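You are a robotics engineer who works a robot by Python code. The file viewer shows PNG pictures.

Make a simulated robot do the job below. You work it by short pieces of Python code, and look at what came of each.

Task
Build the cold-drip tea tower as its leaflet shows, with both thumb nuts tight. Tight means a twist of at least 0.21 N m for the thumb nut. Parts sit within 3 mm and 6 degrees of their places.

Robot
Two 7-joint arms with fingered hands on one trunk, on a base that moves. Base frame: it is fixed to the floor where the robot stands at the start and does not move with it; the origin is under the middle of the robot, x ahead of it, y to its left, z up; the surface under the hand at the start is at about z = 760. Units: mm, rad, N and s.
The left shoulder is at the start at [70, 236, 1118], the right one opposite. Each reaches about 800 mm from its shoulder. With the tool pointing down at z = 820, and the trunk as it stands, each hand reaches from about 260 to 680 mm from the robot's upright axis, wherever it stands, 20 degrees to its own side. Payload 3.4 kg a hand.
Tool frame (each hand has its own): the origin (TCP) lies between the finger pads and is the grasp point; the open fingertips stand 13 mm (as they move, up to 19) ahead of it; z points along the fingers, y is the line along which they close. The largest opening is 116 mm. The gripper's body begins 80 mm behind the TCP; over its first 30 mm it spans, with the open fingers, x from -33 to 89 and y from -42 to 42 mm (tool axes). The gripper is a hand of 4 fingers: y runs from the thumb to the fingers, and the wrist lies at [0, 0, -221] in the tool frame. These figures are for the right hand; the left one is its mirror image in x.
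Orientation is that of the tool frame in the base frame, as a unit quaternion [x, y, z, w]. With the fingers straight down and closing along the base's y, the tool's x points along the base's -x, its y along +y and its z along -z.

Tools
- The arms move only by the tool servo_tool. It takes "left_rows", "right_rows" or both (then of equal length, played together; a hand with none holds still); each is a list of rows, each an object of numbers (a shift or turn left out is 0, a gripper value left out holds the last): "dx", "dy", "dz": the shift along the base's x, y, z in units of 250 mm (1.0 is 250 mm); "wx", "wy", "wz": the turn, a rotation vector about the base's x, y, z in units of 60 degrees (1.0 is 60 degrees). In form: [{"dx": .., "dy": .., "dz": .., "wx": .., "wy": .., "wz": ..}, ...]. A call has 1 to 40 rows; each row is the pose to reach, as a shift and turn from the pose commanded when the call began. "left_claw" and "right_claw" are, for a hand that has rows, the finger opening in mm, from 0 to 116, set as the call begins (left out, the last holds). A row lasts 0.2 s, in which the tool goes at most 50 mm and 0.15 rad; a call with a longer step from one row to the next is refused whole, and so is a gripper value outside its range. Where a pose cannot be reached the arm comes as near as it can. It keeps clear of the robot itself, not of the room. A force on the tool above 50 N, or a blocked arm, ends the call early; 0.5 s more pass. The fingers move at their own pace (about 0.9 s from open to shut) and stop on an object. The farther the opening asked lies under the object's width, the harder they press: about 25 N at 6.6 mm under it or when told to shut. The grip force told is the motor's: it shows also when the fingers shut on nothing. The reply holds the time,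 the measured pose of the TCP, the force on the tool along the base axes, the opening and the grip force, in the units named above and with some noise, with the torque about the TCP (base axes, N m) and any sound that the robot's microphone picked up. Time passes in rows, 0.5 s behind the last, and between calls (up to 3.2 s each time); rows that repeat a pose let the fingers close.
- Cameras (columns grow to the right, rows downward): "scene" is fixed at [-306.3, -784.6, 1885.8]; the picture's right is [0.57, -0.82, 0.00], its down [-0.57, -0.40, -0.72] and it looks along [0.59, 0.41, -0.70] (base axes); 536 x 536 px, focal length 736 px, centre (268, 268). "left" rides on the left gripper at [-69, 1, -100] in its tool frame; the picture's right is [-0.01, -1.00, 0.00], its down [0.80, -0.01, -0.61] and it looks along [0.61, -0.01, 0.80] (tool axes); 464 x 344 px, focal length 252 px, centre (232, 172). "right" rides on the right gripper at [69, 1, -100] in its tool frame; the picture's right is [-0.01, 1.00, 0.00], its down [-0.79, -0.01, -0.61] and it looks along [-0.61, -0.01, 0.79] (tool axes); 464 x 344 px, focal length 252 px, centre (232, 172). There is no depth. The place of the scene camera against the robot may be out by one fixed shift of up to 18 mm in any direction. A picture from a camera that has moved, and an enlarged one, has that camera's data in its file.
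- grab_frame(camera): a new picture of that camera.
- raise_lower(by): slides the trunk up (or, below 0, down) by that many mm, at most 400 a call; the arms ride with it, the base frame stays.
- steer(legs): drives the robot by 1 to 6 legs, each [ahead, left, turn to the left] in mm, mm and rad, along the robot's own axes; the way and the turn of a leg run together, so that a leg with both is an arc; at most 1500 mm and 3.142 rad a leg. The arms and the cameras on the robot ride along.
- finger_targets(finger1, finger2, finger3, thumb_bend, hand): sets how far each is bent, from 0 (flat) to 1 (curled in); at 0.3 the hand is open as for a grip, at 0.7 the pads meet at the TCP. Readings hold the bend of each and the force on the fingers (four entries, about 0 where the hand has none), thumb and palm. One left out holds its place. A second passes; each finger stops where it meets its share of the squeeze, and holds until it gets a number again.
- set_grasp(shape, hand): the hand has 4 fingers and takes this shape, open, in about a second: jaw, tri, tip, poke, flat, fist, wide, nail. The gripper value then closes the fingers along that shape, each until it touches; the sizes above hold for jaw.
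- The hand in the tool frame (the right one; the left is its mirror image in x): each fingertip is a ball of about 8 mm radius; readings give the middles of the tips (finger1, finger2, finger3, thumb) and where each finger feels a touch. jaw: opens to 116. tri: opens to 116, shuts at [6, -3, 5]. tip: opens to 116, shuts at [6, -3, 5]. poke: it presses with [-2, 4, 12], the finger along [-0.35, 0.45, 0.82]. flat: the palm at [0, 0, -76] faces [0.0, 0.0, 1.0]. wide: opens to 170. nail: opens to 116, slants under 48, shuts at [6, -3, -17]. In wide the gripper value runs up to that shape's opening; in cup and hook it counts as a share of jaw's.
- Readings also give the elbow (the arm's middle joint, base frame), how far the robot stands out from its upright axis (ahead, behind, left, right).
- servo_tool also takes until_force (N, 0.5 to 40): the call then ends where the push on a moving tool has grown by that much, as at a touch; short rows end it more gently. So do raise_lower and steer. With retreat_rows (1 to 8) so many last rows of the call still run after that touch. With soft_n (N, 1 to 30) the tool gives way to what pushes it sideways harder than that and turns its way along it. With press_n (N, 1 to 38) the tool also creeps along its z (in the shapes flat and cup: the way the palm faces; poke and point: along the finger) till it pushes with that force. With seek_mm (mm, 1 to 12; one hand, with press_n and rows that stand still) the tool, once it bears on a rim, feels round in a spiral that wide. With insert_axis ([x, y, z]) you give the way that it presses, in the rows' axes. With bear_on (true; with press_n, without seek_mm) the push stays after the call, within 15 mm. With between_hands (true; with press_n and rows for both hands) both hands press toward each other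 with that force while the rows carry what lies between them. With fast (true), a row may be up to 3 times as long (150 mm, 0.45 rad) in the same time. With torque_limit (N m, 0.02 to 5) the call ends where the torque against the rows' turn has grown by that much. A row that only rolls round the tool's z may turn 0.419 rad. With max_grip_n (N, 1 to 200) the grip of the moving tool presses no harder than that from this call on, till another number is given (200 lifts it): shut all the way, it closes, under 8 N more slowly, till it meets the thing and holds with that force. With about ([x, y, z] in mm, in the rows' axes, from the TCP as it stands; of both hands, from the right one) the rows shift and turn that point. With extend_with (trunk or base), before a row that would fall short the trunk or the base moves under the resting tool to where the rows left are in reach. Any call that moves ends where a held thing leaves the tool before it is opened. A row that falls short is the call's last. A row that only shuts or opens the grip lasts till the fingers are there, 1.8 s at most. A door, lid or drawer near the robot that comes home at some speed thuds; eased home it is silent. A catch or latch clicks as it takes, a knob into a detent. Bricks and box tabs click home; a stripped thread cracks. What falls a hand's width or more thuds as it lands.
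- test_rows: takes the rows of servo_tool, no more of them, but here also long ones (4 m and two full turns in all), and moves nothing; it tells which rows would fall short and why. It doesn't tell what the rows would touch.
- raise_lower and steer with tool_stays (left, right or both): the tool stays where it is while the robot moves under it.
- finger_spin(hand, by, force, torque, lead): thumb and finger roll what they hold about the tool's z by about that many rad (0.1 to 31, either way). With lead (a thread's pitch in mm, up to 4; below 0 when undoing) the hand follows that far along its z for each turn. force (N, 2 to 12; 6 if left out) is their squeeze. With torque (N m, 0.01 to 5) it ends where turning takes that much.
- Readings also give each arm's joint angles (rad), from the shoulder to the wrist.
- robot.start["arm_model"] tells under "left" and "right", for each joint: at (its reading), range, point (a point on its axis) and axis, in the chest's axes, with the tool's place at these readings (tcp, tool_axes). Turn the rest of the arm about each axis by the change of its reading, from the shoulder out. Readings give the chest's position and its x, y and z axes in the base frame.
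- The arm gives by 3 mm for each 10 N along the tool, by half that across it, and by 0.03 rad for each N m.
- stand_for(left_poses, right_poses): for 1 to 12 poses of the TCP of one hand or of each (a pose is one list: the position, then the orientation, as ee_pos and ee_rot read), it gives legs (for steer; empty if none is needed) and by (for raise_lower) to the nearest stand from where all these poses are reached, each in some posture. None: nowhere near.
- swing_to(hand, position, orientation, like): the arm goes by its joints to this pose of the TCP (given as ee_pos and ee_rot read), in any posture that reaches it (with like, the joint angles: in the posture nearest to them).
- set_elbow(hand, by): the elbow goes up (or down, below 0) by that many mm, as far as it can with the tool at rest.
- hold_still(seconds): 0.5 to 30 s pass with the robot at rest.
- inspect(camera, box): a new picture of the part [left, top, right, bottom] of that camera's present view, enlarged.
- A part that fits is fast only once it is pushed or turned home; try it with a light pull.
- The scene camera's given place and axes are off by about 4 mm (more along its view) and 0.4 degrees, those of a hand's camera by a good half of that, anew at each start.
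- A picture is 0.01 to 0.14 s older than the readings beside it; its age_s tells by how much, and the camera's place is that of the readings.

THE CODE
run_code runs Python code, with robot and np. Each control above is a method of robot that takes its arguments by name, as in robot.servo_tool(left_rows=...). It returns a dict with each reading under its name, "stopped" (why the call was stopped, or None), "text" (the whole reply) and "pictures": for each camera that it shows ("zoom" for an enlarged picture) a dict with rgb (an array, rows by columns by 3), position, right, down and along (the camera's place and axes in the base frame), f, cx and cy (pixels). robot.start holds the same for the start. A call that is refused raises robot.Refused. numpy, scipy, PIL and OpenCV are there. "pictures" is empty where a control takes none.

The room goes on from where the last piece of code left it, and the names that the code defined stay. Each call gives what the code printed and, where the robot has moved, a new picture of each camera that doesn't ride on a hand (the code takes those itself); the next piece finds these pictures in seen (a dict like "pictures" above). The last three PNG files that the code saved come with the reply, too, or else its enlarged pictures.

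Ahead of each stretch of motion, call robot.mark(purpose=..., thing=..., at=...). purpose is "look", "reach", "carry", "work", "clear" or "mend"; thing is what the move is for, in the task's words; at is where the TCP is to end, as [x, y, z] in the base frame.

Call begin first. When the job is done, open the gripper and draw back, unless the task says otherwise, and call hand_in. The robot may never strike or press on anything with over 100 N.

Request:
begin()

```text
The code runs in /workdir/runs/start0.
time: 0.0
left_ee_pos: [455.4, 123.8, 1079.3]
left_ee_rot: [0.0, 1.0, 0.001, -0.001]
left_wrist_force: [0.1, 0.5, 0.2]
left_torque: [-0.01, -0.01, 0.03]
left_grip_width: 116.0
left_gripper_force: 0.1
left_shape: jaw
left_bend: [0.3, 0.3, 0.3, 0.3]
left_finger forces: [0.0, 0.1, 0.0, 0.0, 0.1, 0.1]
left_fingertips: [[-18.2, 66.5, 4.4], [19.1, 66.7, 5.0], [19.6, -66.9, 5.1], [-19.1, -66.1, 4.9]]
left_joint angles: [1.819, 0.586, -1.314, 1.632, -1.326, 1.943, -0.452]
left_elbow: [305.3, 365.3, 1184.3]
right_ee_pos: [368.1, -185.7, 1015.6]
right_ee_rot: [0.0, 1.0, 0.001, 0.001]
right_wrist_force: [0.2, -0.3, 0.2]
right_torque: [0.01, 0.01, -0.03]
right_grip_width: 115.9
right_gripper_force: 0.1
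right_shape: jaw
right_bend: [0.3, 0.3, 0.3, 0.3]
right_finger forces: [0.0, 0.1, 0.0, 0.0, 0.0, 0.0]
right_fingertips: [[19.3, 66.1, 5.2], [-19.2, 65.8, 5.2], [-18.9, -66.0, 4.9], [18.9, -66.6, 4.2]]
right_joint angles: [1.405, 0.908, -0.972, 2.169, -1.386, 2.011, 2.843]
right_elbow: [256.2, -436.0, 1103.9]
trunk travel left (down, up): [-625.0, 315.0]
robot x, y, heading: [-0.6, -3.2, 0.006]
stands out: [550.0, 263.0, 435.0, 509.0]
chest position: [2.4, -1.7, 1118.4]
chest axes: [[1.0, 0.0, -0.0028], [0.0, 1.0, 0.0003], [0.0028, -0.0003, 1.0]]
at 0 s; pictures: scene
```

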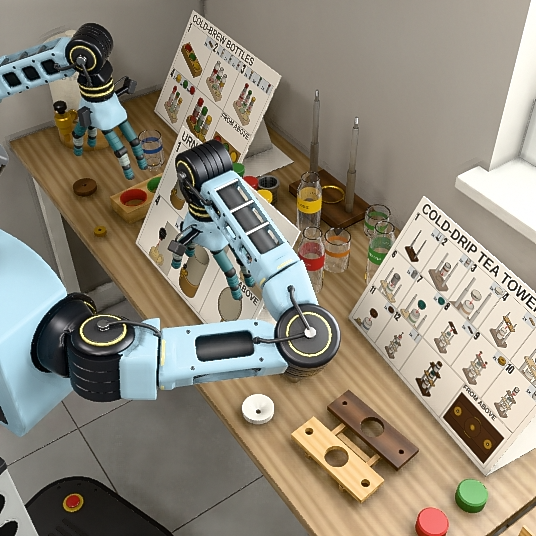

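```python
import numpy as np
from PIL import Image
def save(p,name,scale=1):
    im=Image.fromarray(np.asarray(p['rgb']).astype('uint8'))
    if scale!=1: im=im.resize((int(im.width*scale),int(im.height*scale)),Image.LANCZOS)
    im.save(name)
print(robot.start.keys())
r=robot.inspect(camera='scene',box=[350,190,536,480])
print(r['text']); print(r['pictures']['zoom'].keys(), r['pictures']['zoom']['rgb'].shape)
save(r['pictures']['zoom'],'a.png')
r=robot.grab_frame(camera='left'); save(r['pictures']['left'],'l.png',2)
print(r['text'])
r=robot.grab_frame(camera='right'); save(r['pictures']['right'],'r.png',2)
```

```text
dict_keys(['stopped', 'text', 'time', 'left_ee_pos', 'left_ee_rot', 'left_wrist_force', 'left_torque', 'left_grip_width', 'left_gripper_force', 'left_shape', 'left_bend', 'left_finger forces', 'left_fingertips', 'left_joint angles', 'left_elbow', 'right_ee_pos', 'right_ee_rot', 'right_wrist_force', 'right_torque', 'right_grip_width', 'right_gripper_force', 'right_shape', 'right_bend', 'right_finger forces', 'right_fingertips', 'right_joint angles', 'right_elbow', 'trunk travel left (down, up)', 'robot x, y, heading', 'stands out', 'chest position', 'chest axes', 'pictures', 'arm_model'])
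1.85 times; it has an f, cx and cy of its own
dict_keys(['position', 'right', 'down', 'along', 'f', 'cx', 'cy', 'age_s', 'rgb']) (536, 536, 3)
taken
at 0 s; pictures: a.png, l.png, r.png
```

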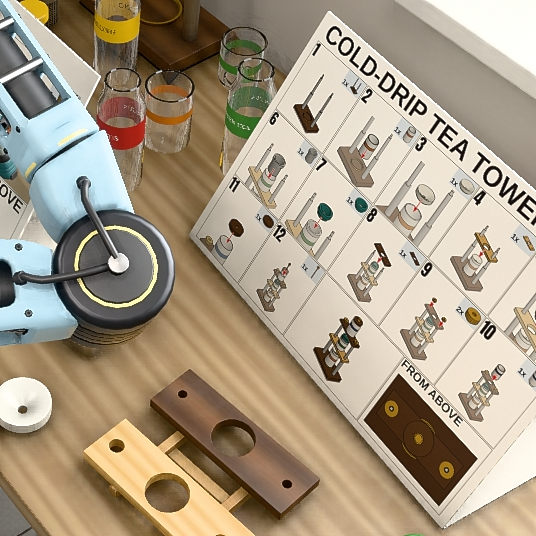

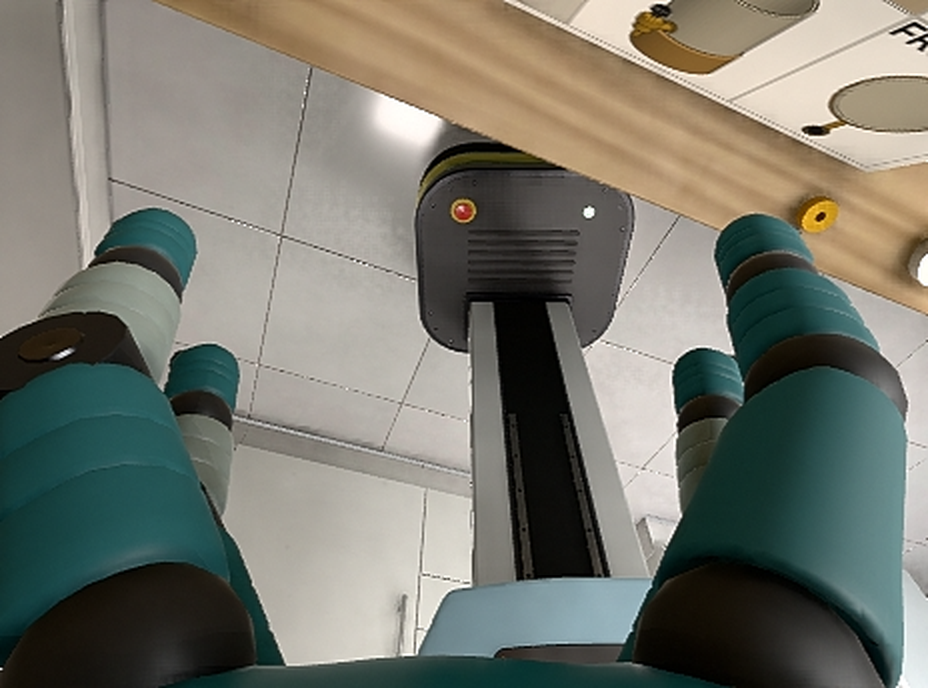

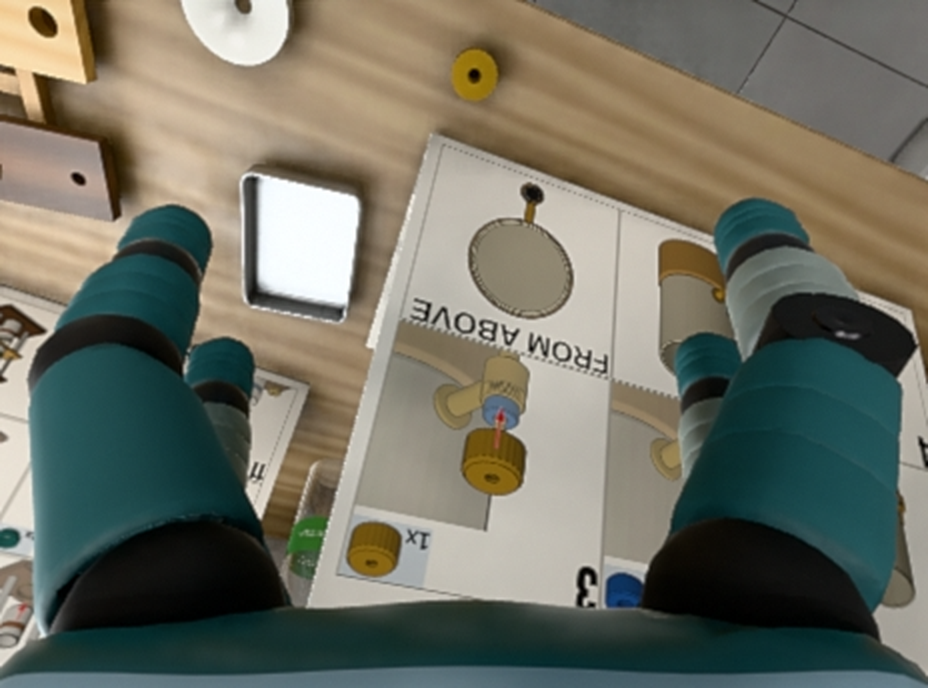

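```python
def zoom(cam,box,name,scale=1):
    r=robot.inspect(camera=cam,box=box); p=r['pictures']['zoom']; save(p,name,scale); return p
zoom('scene',[385,205,475,295],'a.png',2)
zoom('scene',[446,250,536,340],'b.png',2)
zoom('scene',[350,260,440,350],'c.png',2)
```

```text
at 0 s; pictures: a.png, b.png, c.png
```

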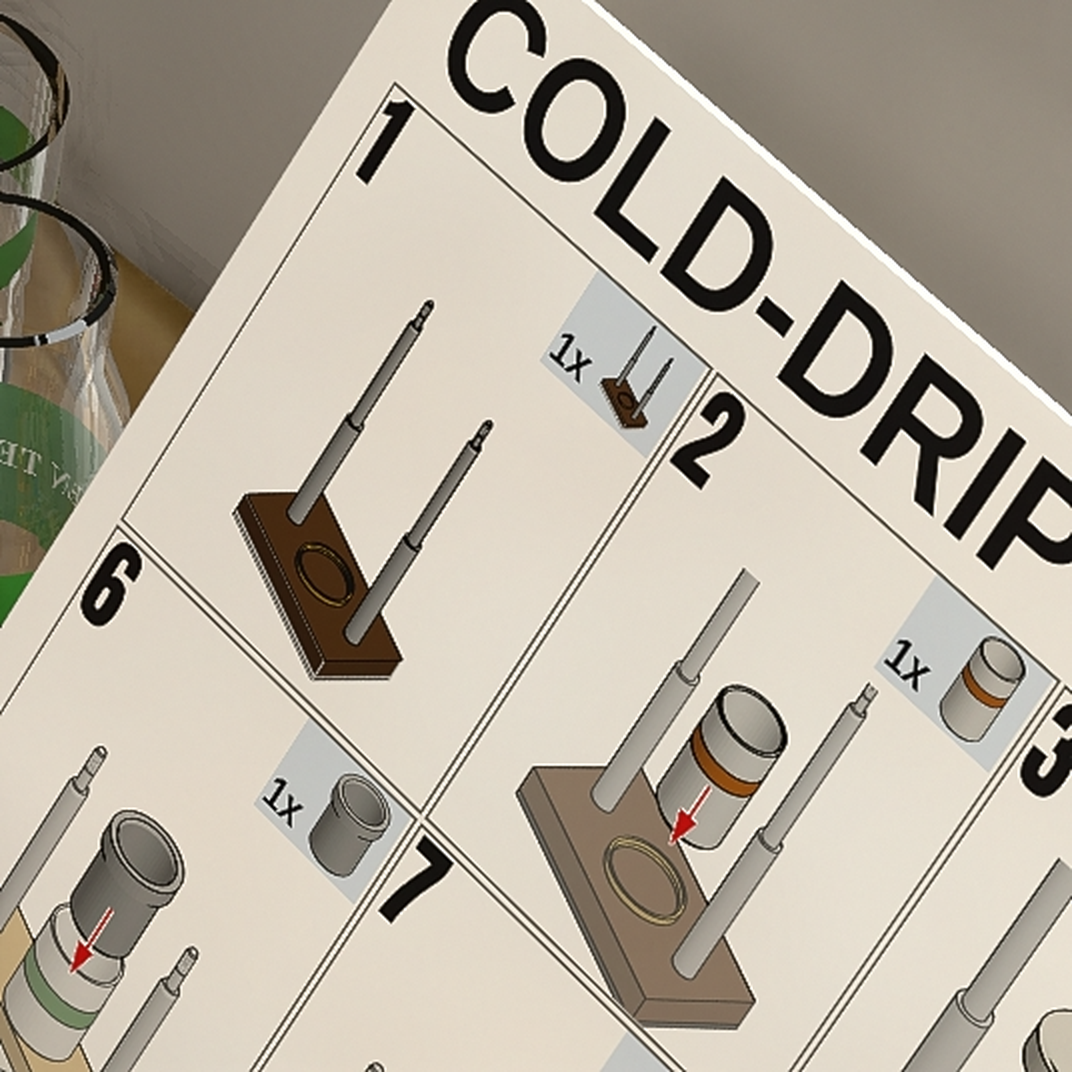

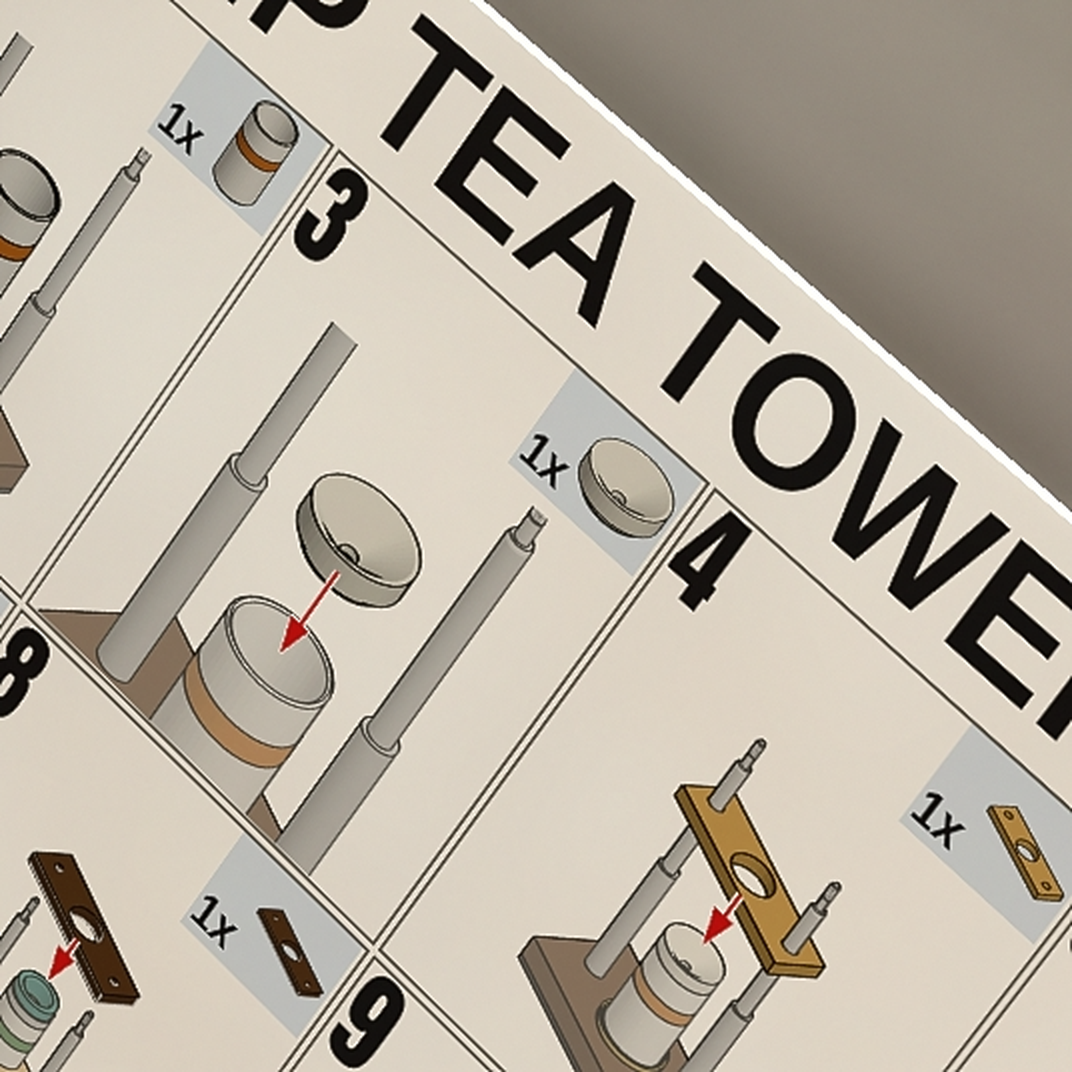

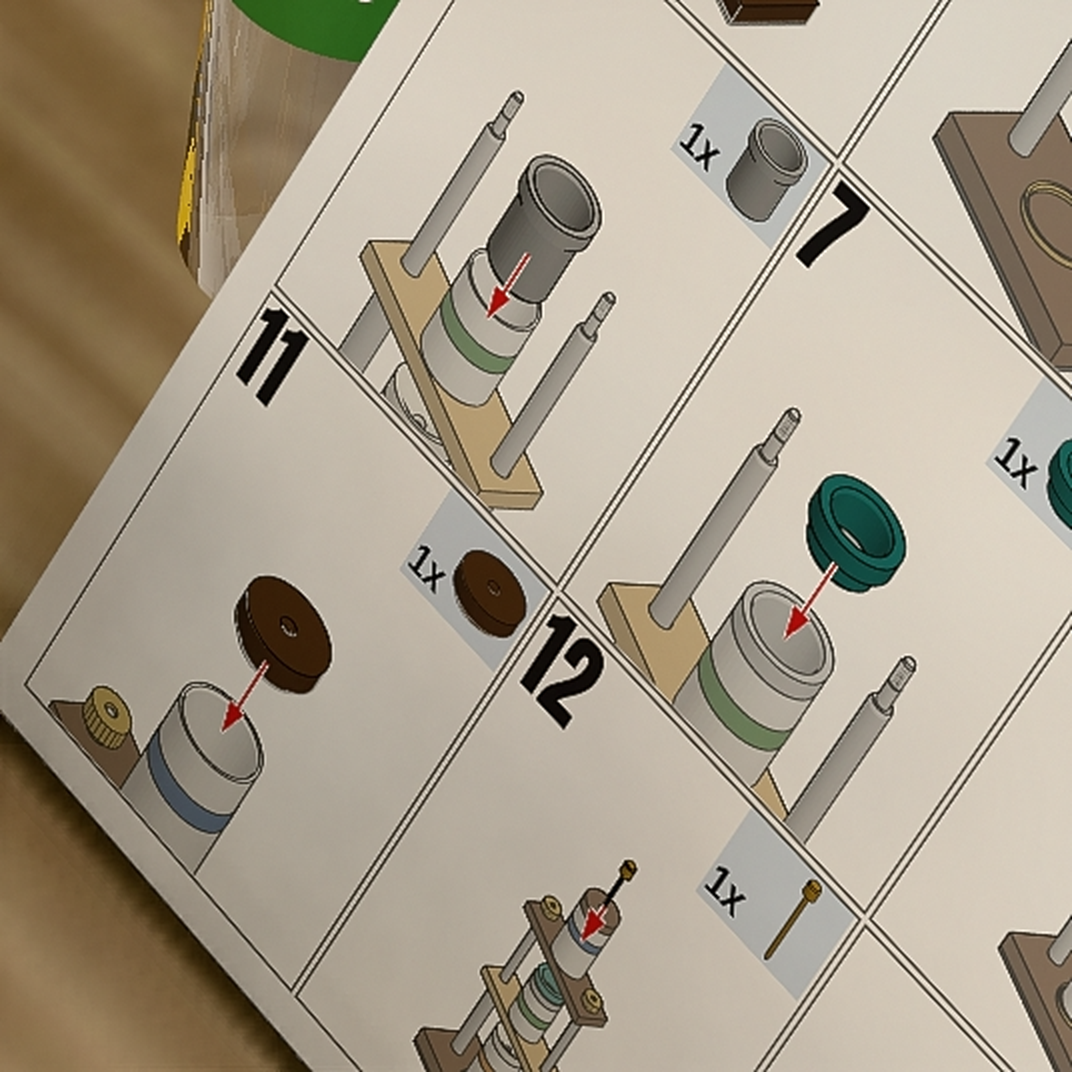

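```python
zoom('scene',[410,310,500,400],'a.png',2)
zoom('scene',[446,320,536,410],'b.png',2)
zoom('scene',[430,380,520,470],'c.png',2)
```

```text
at 0 s; pictures: a.png, b.png, c.png
```

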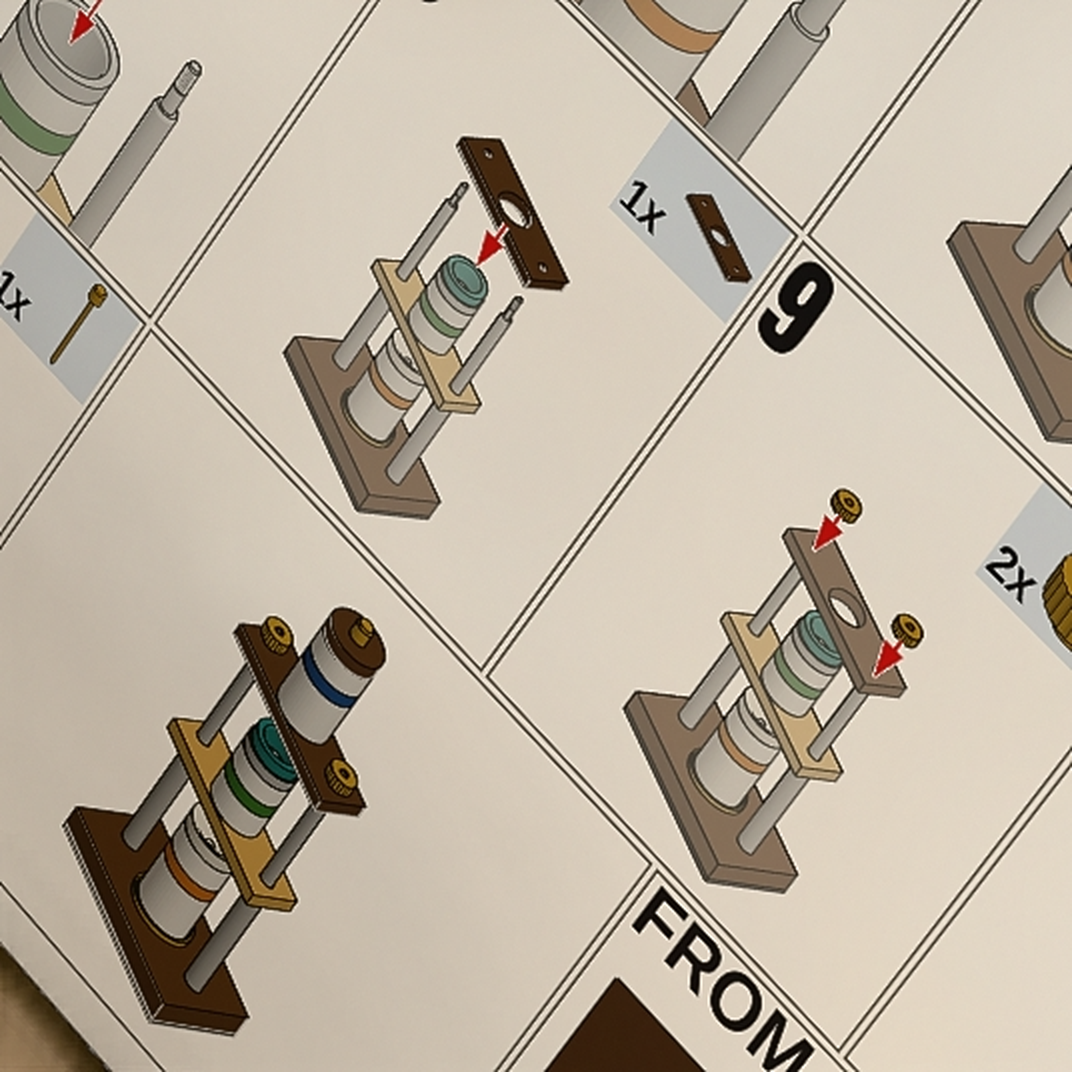

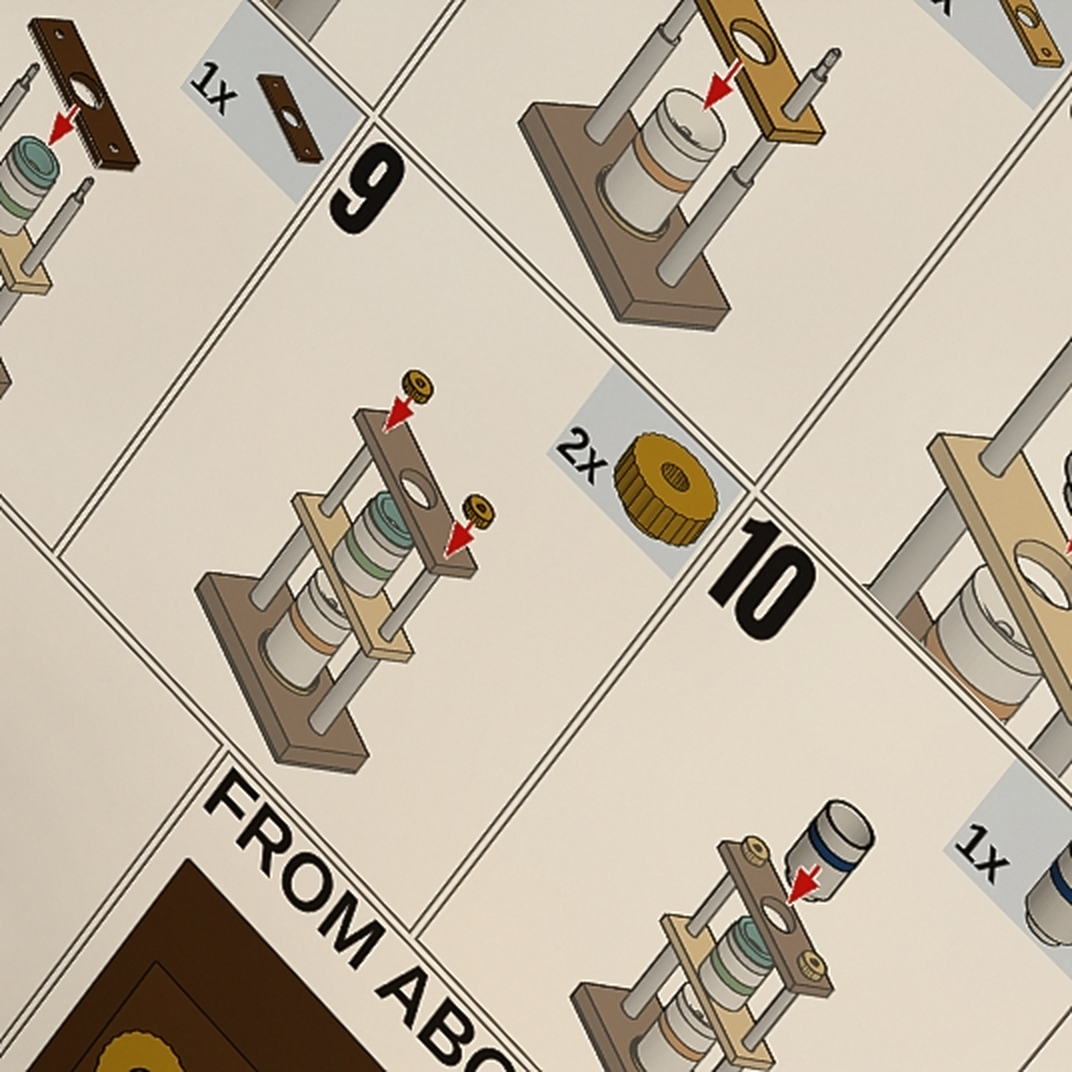

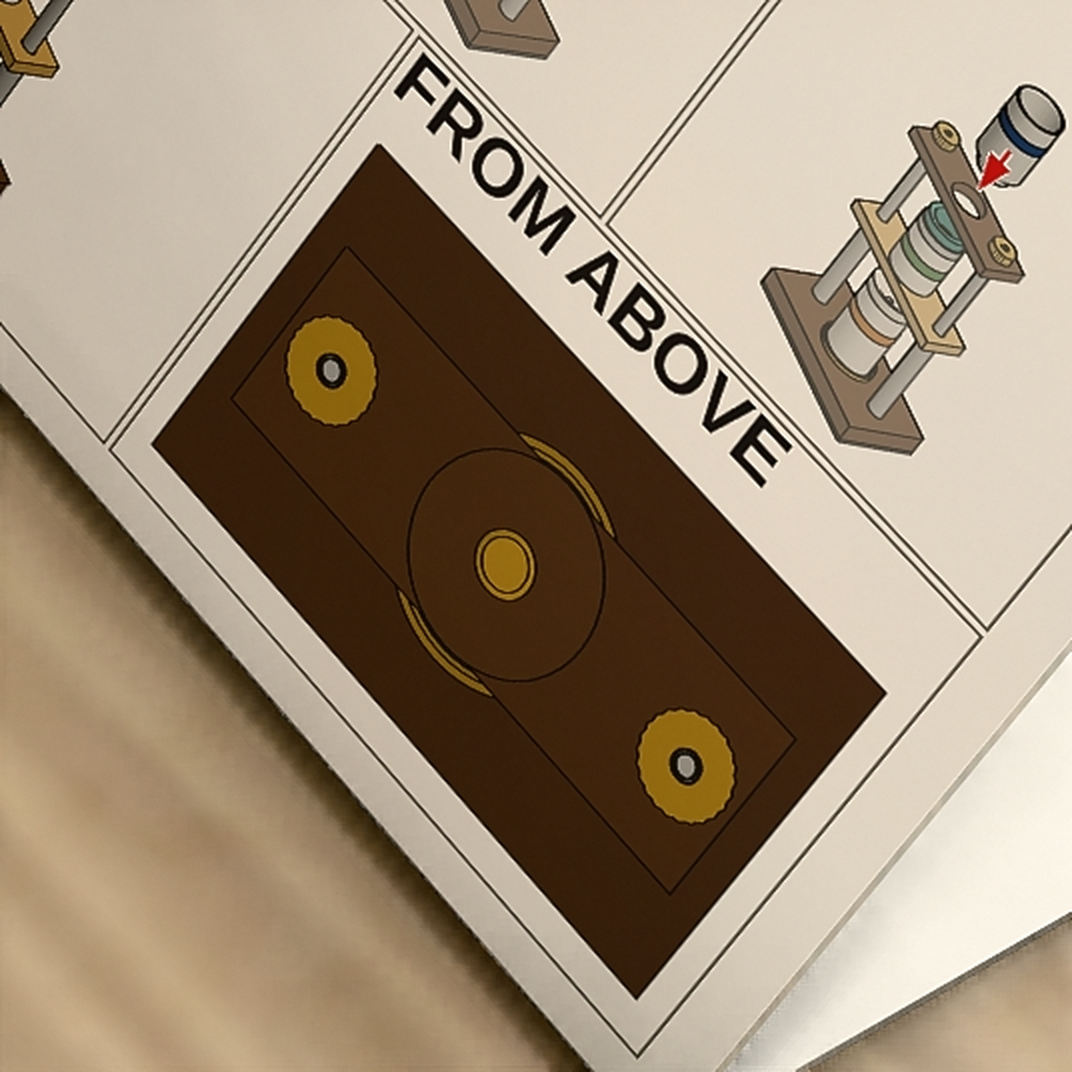

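```python
zoom('scene',[220,70,420,300],'a.png',2)
zoom('scene',[20,70,220,270],'b.png',2)
zoom('scene',[220,330,430,536],'c.png',2)
```

```text
at 0 s; pictures: a.png, b.png, c.png
```

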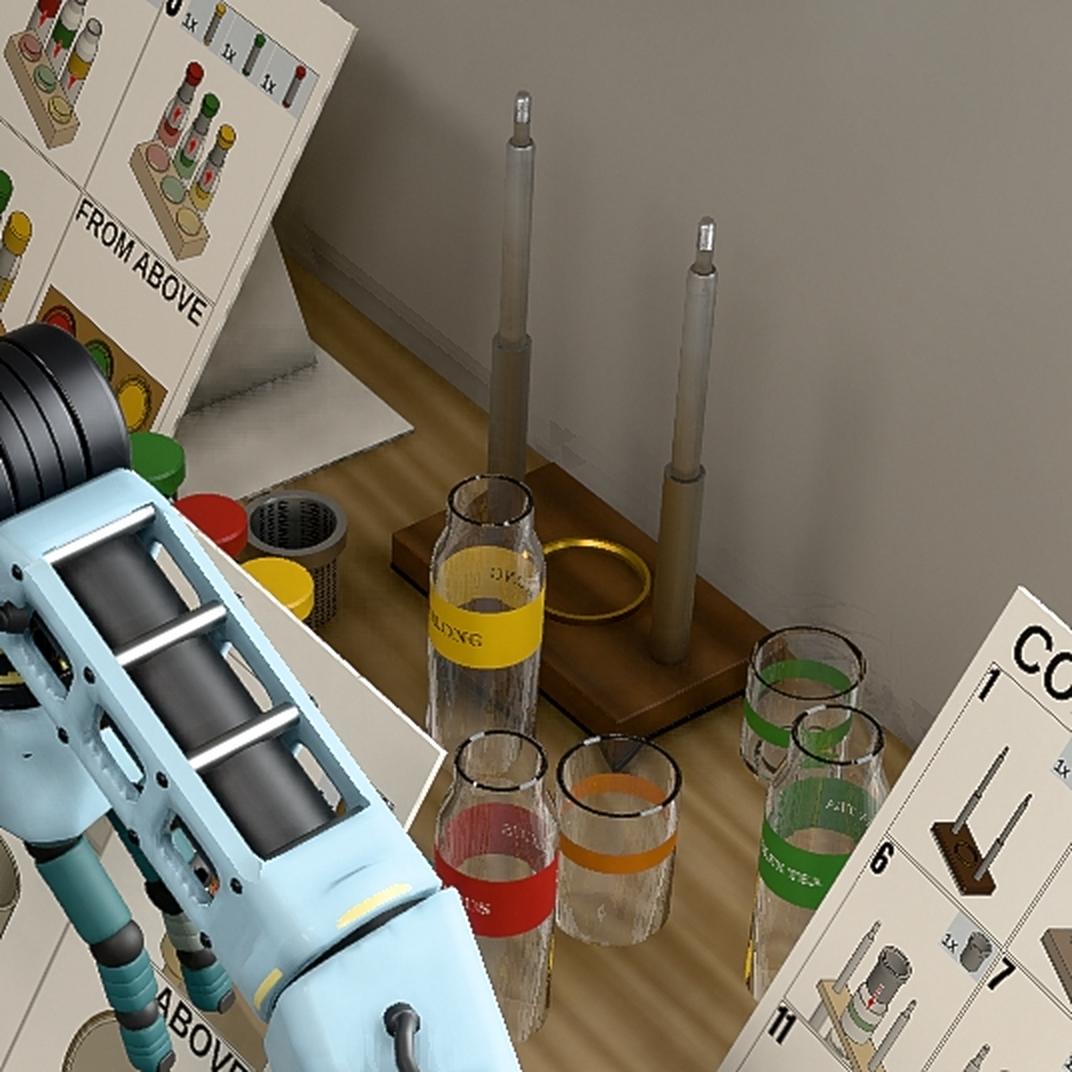

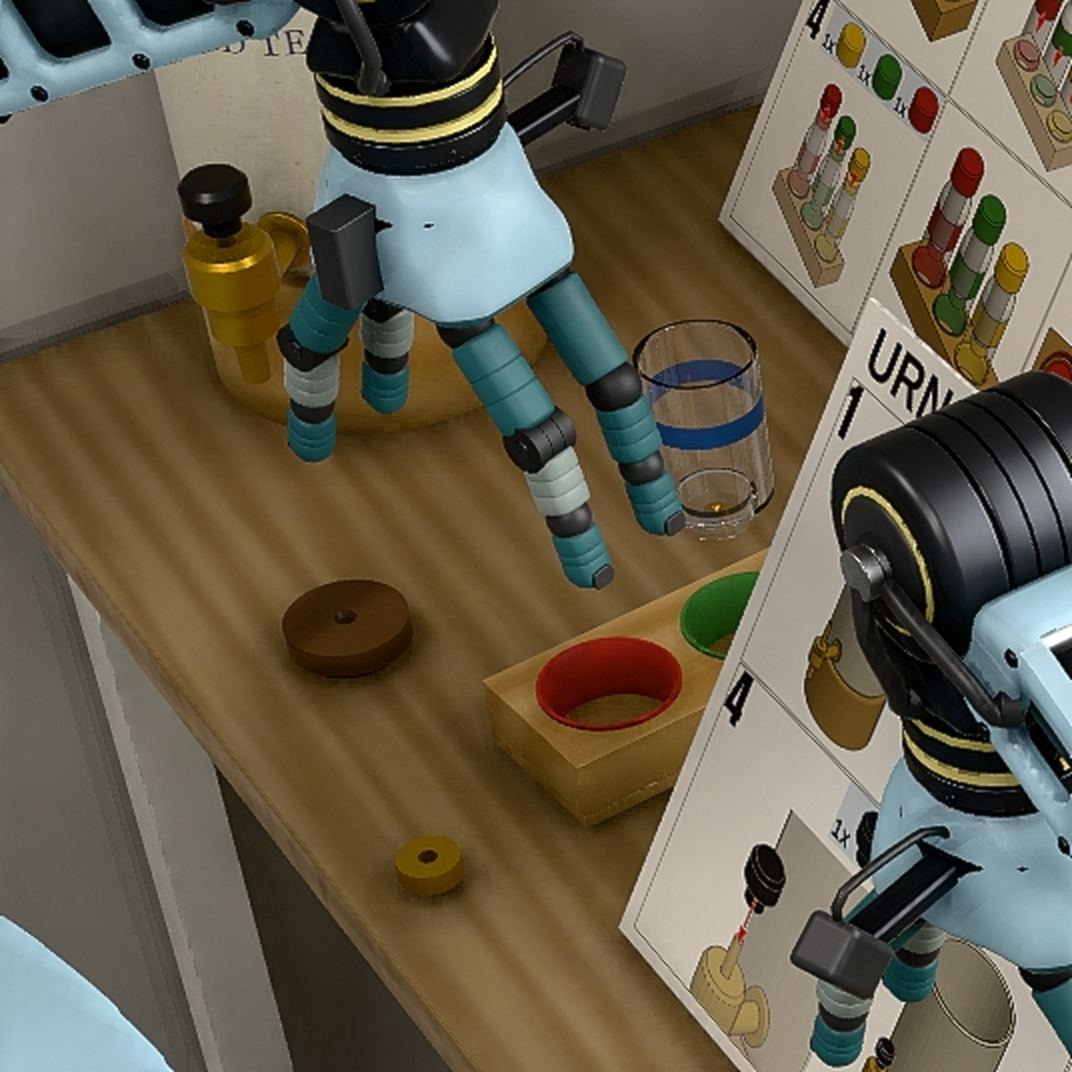

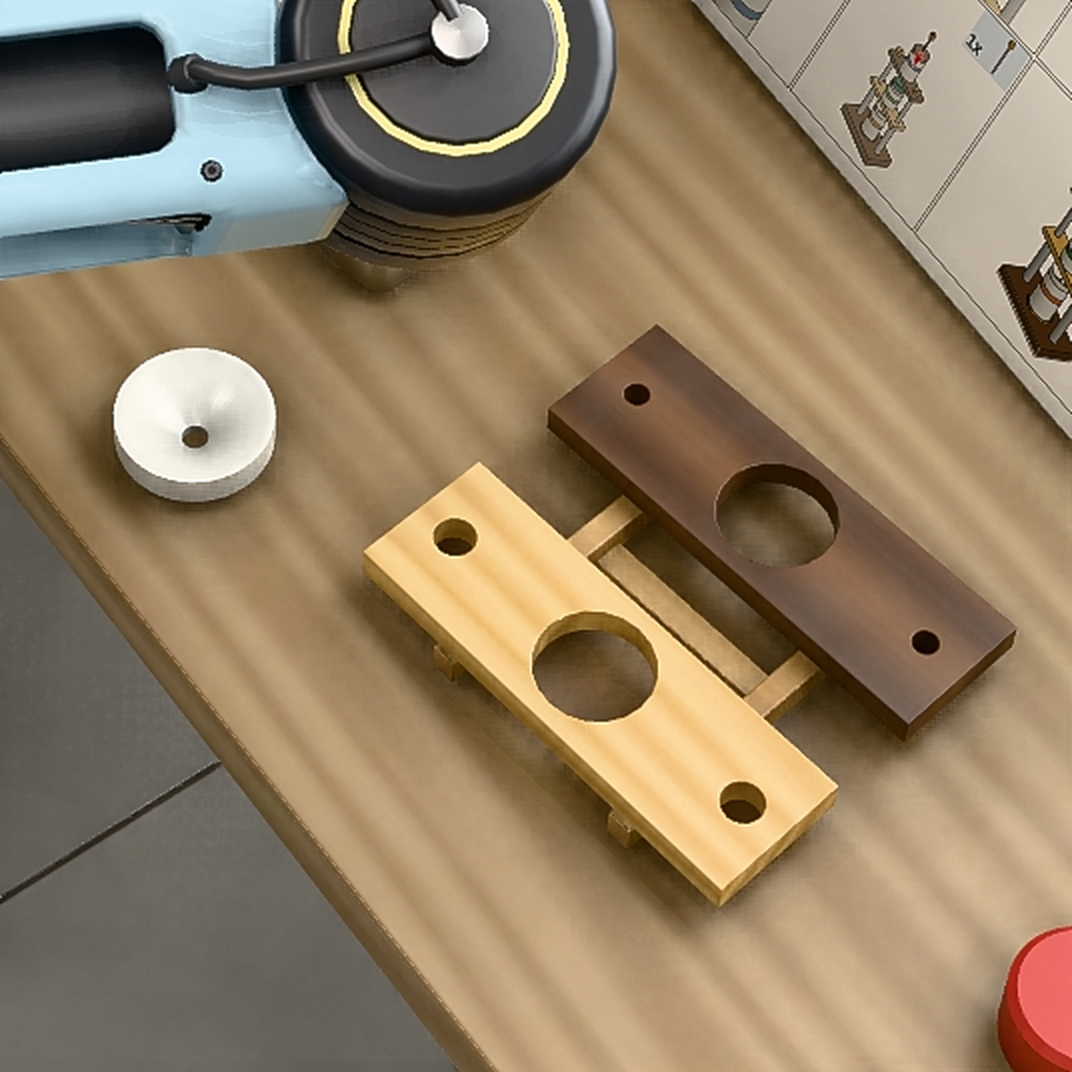

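```python
from scipy.spatial.transform import Rotation as Rot
def ray(p,u,v):
    d=np.array(p['along'])+np.array(p['right'])*(u-p['cx'])/p['f']+np.array(p['down'])*(v-p['cy'])/p['f']
    return np.array(p['position'],float), d/np.linalg.norm(d)
def onz(p,u,v,z):
    o,d=ray(p,u,v); return o+d*(z-o[2])/d[2]
def proj(p,X):
    X=np.array(X,float)-np.array(p['position']); 
    M=np.array([p['right'],p['down'],p['along']]).T
    c=np.linalg.solve(M,X.T).T
    return np.stack([p['cx']+p['f']*c[...,0]/c[...,2], p['cy']+p['f']*c[...,1]/c[...,2]],-1)
def tri(obs):
    A=np.zeros((3,3));b=np.zeros(3)
    for p,u,v in obs:
        o,d=ray(p,u,v); M=np.eye(3)-np.outer(d,d); A+=M; b+=M@o
    X=np.linalg.solve(A,b)
    res=[np.linalg.norm(np.cross(X-ray(p,u,v)[0],ray(p,u,v)[1])) for p,u,v in obs]
    return X,res
np.set_printoptions(precision=1,suppress=True,linewidth=160)
S0=robot.grab_frame(camera='scene')['pictures']['scene']
L0=robot.grab_frame(camera='left')['pictures']['left']
R0=robot.grab_frame(camera='right')['pictures']['right']
for p in (S0,L0,R0): print({k:v for k,v in p.items() if k!='rgb'})
for n,(u,v,z) in dict(funnel=(258,406,780),nut1=(100,230,770),lid=(85,185,775),blue=(153,167,760),light=(334,457,790),dark=(372,427,790),base=(331,193,790),orange=(335,268,760),green=(370,243,760),basket=(275,183,820),edge1=(220,415,760),edge2=(313,536,760),edge0=(20,155,760),redcap=(432,520,780),greencap=(472,493,780)).items():
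    print(n,onz(S0,u,v,z))
print('nut2',onz(R0,237,37,772),'tray',onz(R0,150,122,770),'funnel',onz(R0,121,2,775),'L nut',onz(L0,409,107,772))
zoom('scene',[400,400,536,536],'a.png',2)
zoom('scene',[0,0,260,260],'b.png',2)
zoom('scene',[200,140,300,240],'c.png',2)
print(robot.start['arm_model'])
```

```text
{'position': array([-306.3, -784.6, 1885.8]), 'right': array([ 0.6, -0.8,  0. ]), 'down': array([-0.6, -0.4, -0.7]), 'along': array([ 0.6,  0.4, -0.7]), 'f': 736.3, 'cx': 268.0, 'cy': 268.0, 'age_s': 0.056}
{'position': array([ 521.1,  125. , 1180.3]), 'right': array([ 0., -1.,  0.]), 'down': array([-0.8, -0. ,  0.6]), 'along': array([-0.6, -0. , -0.8]), 'f': 252.0, 'cx': 232.0, 'cy': 172.0, 'age_s': 0.036}
{'position': array([ 298.3, -184.4, 1114.7]), 'right': array([0., 1., 0.]), 'down': array([ 0.8, -0. ,  0.6]), 'along': array([ 0.6, -0. , -0.8]), 'f': 252.0, 'cx': 232.0, 'cy': 172.0, 'age_s': 0.046}
funnel [ 320.8 -324.5  780. ]
nut1 [513.8 258.1 770. ]
lid [609.9 401.1 775. ]
blue [775.  328.4 760. ]
light [ 304.4 -493.8  790. ]
dark [ 393.3 -517.3  790. ]
base [ 910.9 -117.2  790. ]
orange [ 724.5 -243.5  760. ]
green [ 839.7 -266.4  760. ]
basket [834.3  -7.8 820. ]
edge1 [ 276.6 -270.9  760. ]
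edge2 [ 179.6 -532.7  760. ]
edge0 [616.2 646.4 760. ]
redcap [ 301.9 -678.3  780. ]
greencap [ 382.2 -711.2  780. ]
nut2 [ 354.3 -178.1  772. ] tray [ 466.9 -307.7  770. ] funnel [ 317.6 -308.   775. ] L nut [ 351.2 -178.6  772. ]
{'left': {'at': [1.81898, 0.58695, -1.31423, 1.63241, -1.32575, 1.94308, -0.45152], 'range': [[-1.15192, 2.96706], [-0.40143, 2.56563], [-2.56563, 2.56563], [0.03491, 2.51327], [-2.86234, 2.86234], [-2.00713, 2.00713], [-3.00197, 3.00197]], 'point': [[66.9, 169.6, 0.2], [66.9, 236.5, 0.2], [133.1, 281.9, 17.1], [300.6, 364.9, 67.6], [363.8, 297.9, 109.7], [447.5, 125.0, 185.2], [447.7, 125.0, 130.2]], 'axis': [[0.0, -1.0, 0.0003], [-0.2483, 0.0003, 0.9687], [-0.8066, -0.5539, -0.2066], [0.3764, -0.2116, -0.902], [-0.4054, 0.8378, -0.3657], [0.8995, 0.4369, 0.0039], [-0.0044, 0.0003, 1.0]], 'slides': [False, False, False, False, False, False, False], 'tcp': [448.5, 125.0, -36.3], 'tool_axes': [[-1.0, -0.0007, -0.0044], [-0.0007, 1.0, -0.0003], [0.0044, -0.0003, -1.0]]}, 'right': {'at': [1.40482, 0.90757, -0.97162, 2.16892, -1.38597, 2.0101, 2.84279], 'range': [[-1.15192, 2.96706], [-0.40143, 2.56563], [-2.56563, 2.56563], [0.03491, 2.51327], [-2.86234, 2.86234], [-2.00713, 2.00713], [-3.00197, 3.00197]], 'point': [[66.9, -168.8, 0.3], [66.9, -235.7, 0.4], [116.8, -300.4, -7.8], [254.1, -436.7, -14.0], [306.0, -363.2, 32.5], [360.5, -184.9, 120.9], [360.9, -184.8, 65.9]], 'axis': [[0.0, -1.0, 0.0003], [-0.1626, -0.0003, -0.9867], [0.6075, -0.788, -0.0998], [-0.3042, -0.3469, 0.8872], [0.2642, 0.8641, 0.4284], [-0.9555, 0.2948, -0.0052], [0.006, 0.0018, -1.0]], 'slides': [False, False, False, False, False, False, False], 'tcp': [361.9, -184.5, -100.5], 'tool_axes': [[-1.0, 0.0004, -0.006], [0.0004, 1.0, 0.0018], [0.006, 0.0018, -1.0]]}}
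at 0 s; pictures: a.png, b.png, c.png
```

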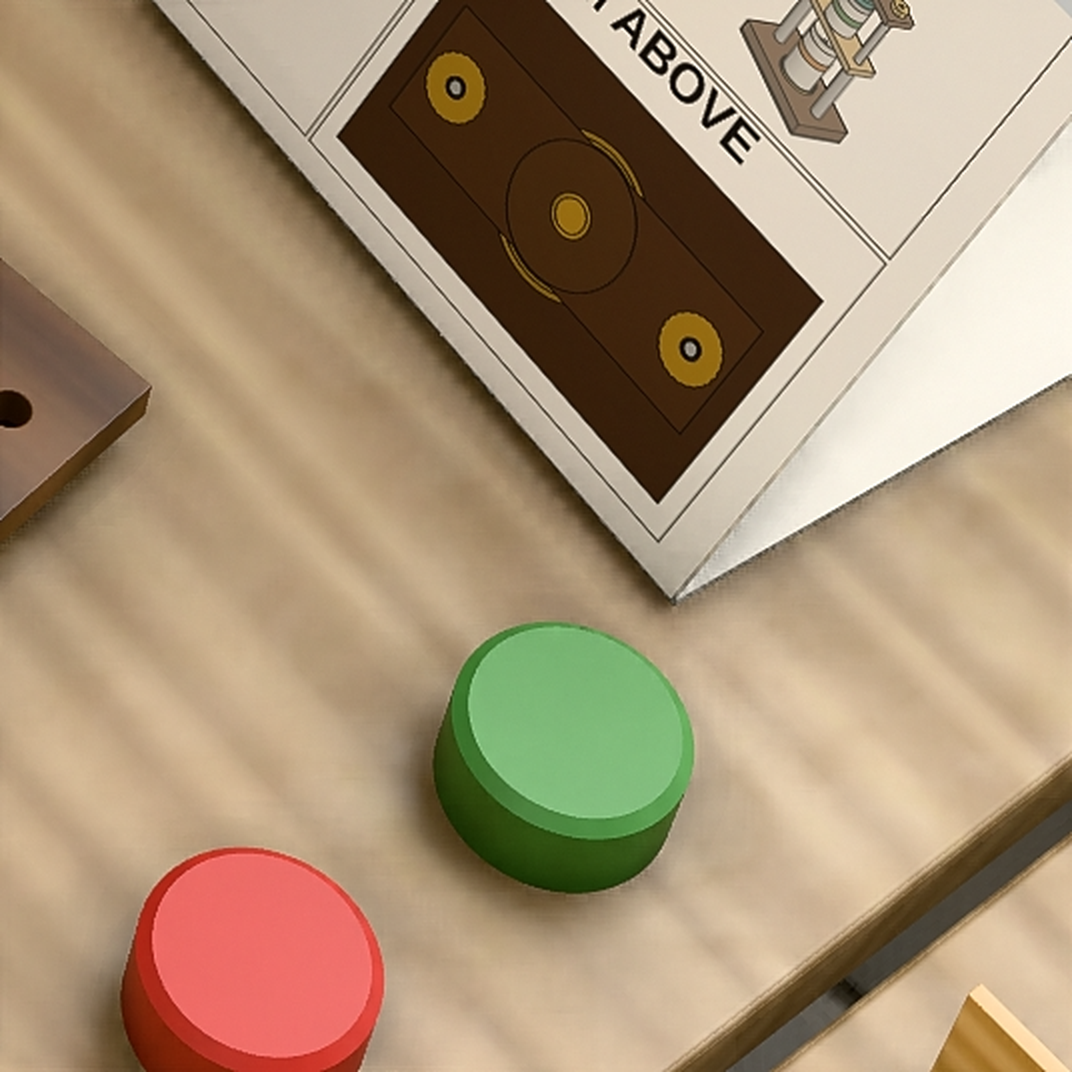

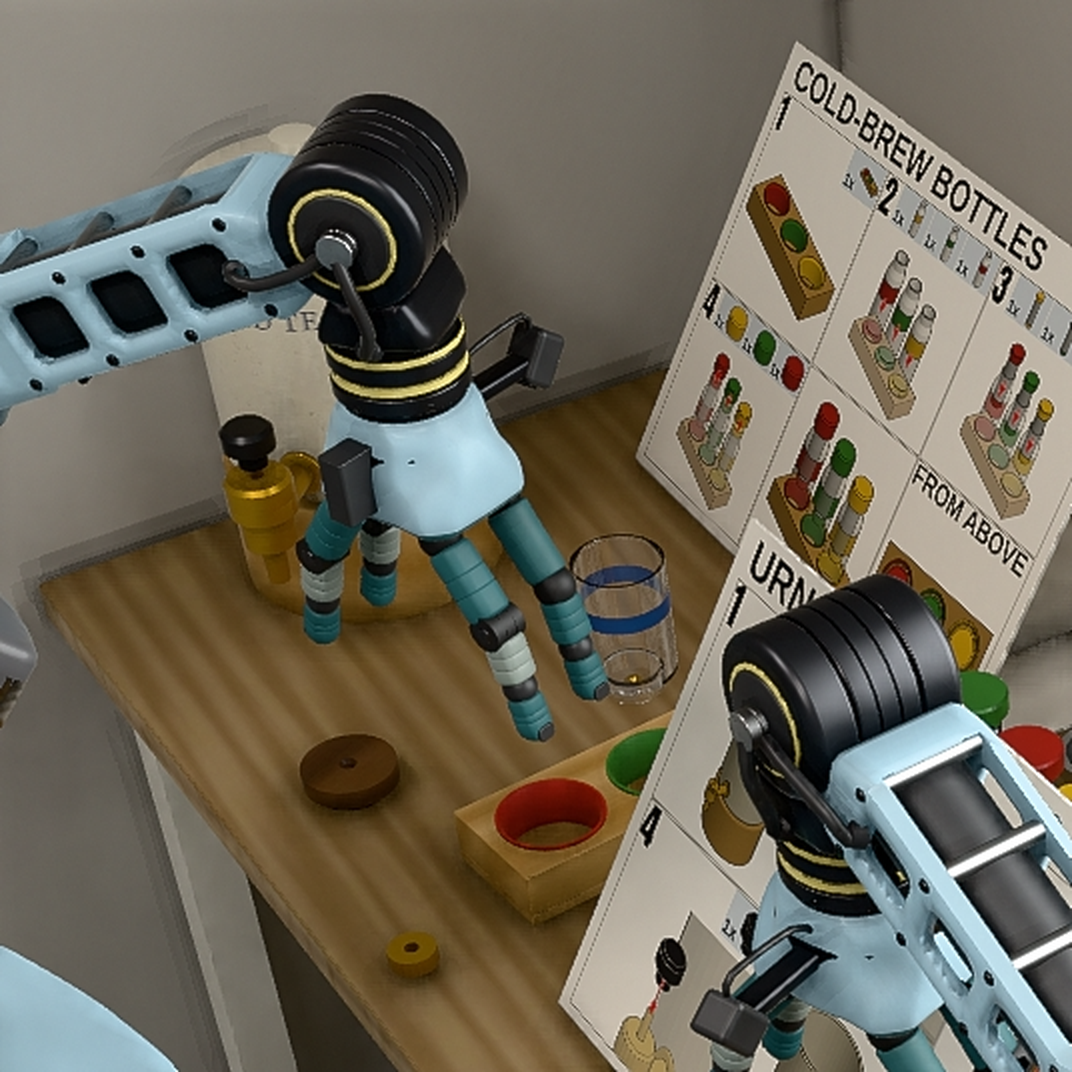

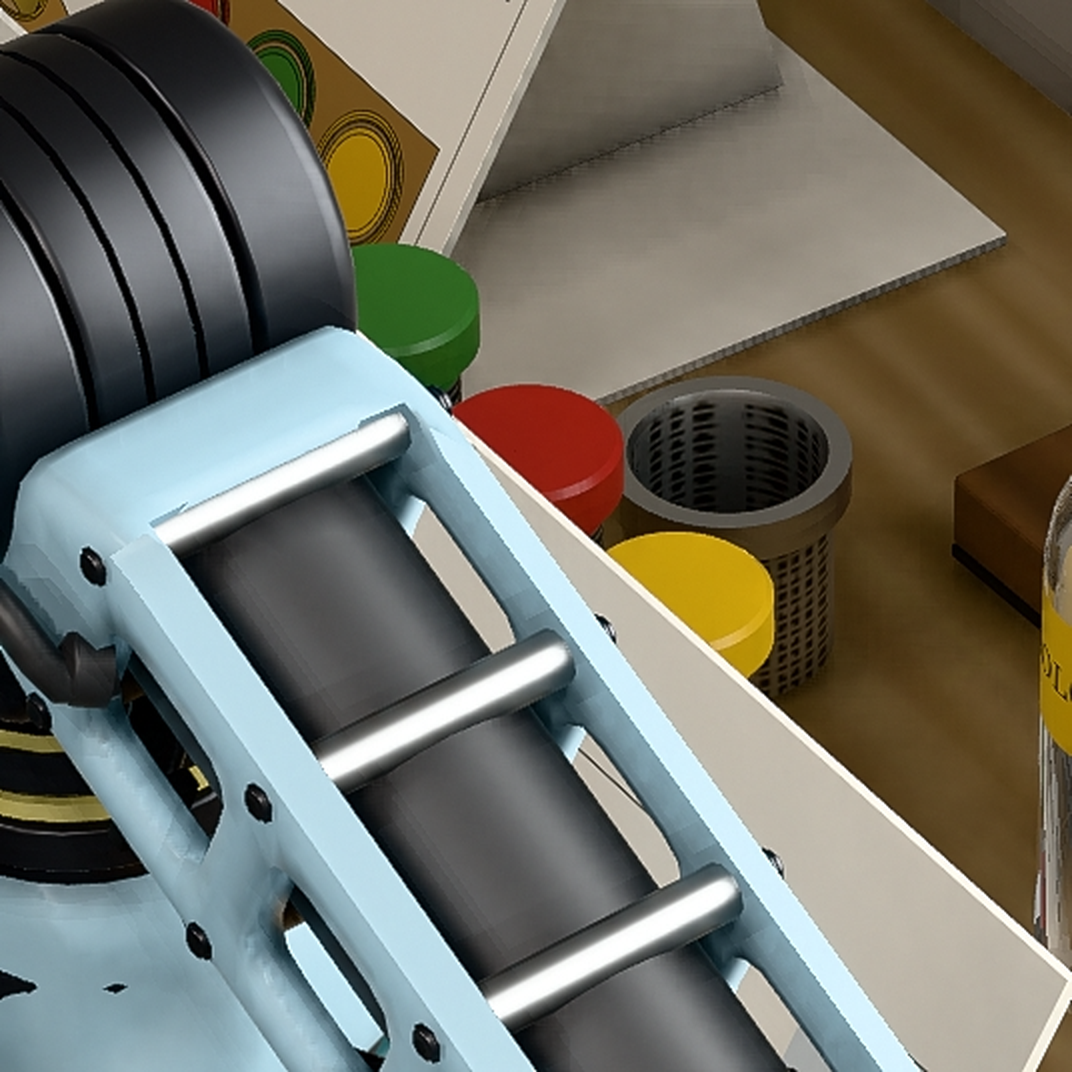

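```python
Rz1=zoom('right',[0,0,200,170],'a.png',2)
Rz2=zoom('right',[0,130,230,344],'b.png',2)
Lz1=zoom('left',[160,40,464,300],'c.png',2)
for p in (Rz1,Rz2,Lz1): print({k:v for k,v in p.items() if k!='rgb'},p['rgb'].shape)
```

```text
{'position': array([ 298.3, -184.4, 1114.7]), 'right': array([0., 1., 0.]), 'down': array([ 0.8, -0. ,  0.6]), 'along': array([ 0.6, -0. , -0.8]), 'f': 510.0, 'cx': 469.5, 'cy': 348.0, 'age_s': 0.046} (344, 464, 3)
{'position': array([ 298.3, -184.4, 1114.7]), 'right': array([0., 1., 0.]), 'down': array([ 0.8, -0. ,  0.6]), 'along': array([ 0.6, -0. , -0.8]), 'f': 405.2, 'cx': 372.9, 'cy': 67.5, 'age_s': 0.046} (344, 464, 3)
{'position': array([ 521.1,  125. , 1180.3]), 'right': array([ 0., -1.,  0.]), 'down': array([-0.8, -0. ,  0.6]), 'along': array([-0.6, -0. , -0.8]), 'f': 333.5, 'cx': 157.0, 'cy': 174.6, 'age_s': 0.036} (344, 464, 3)
at 0 s; pictures: a.png, b.png, c.png
```

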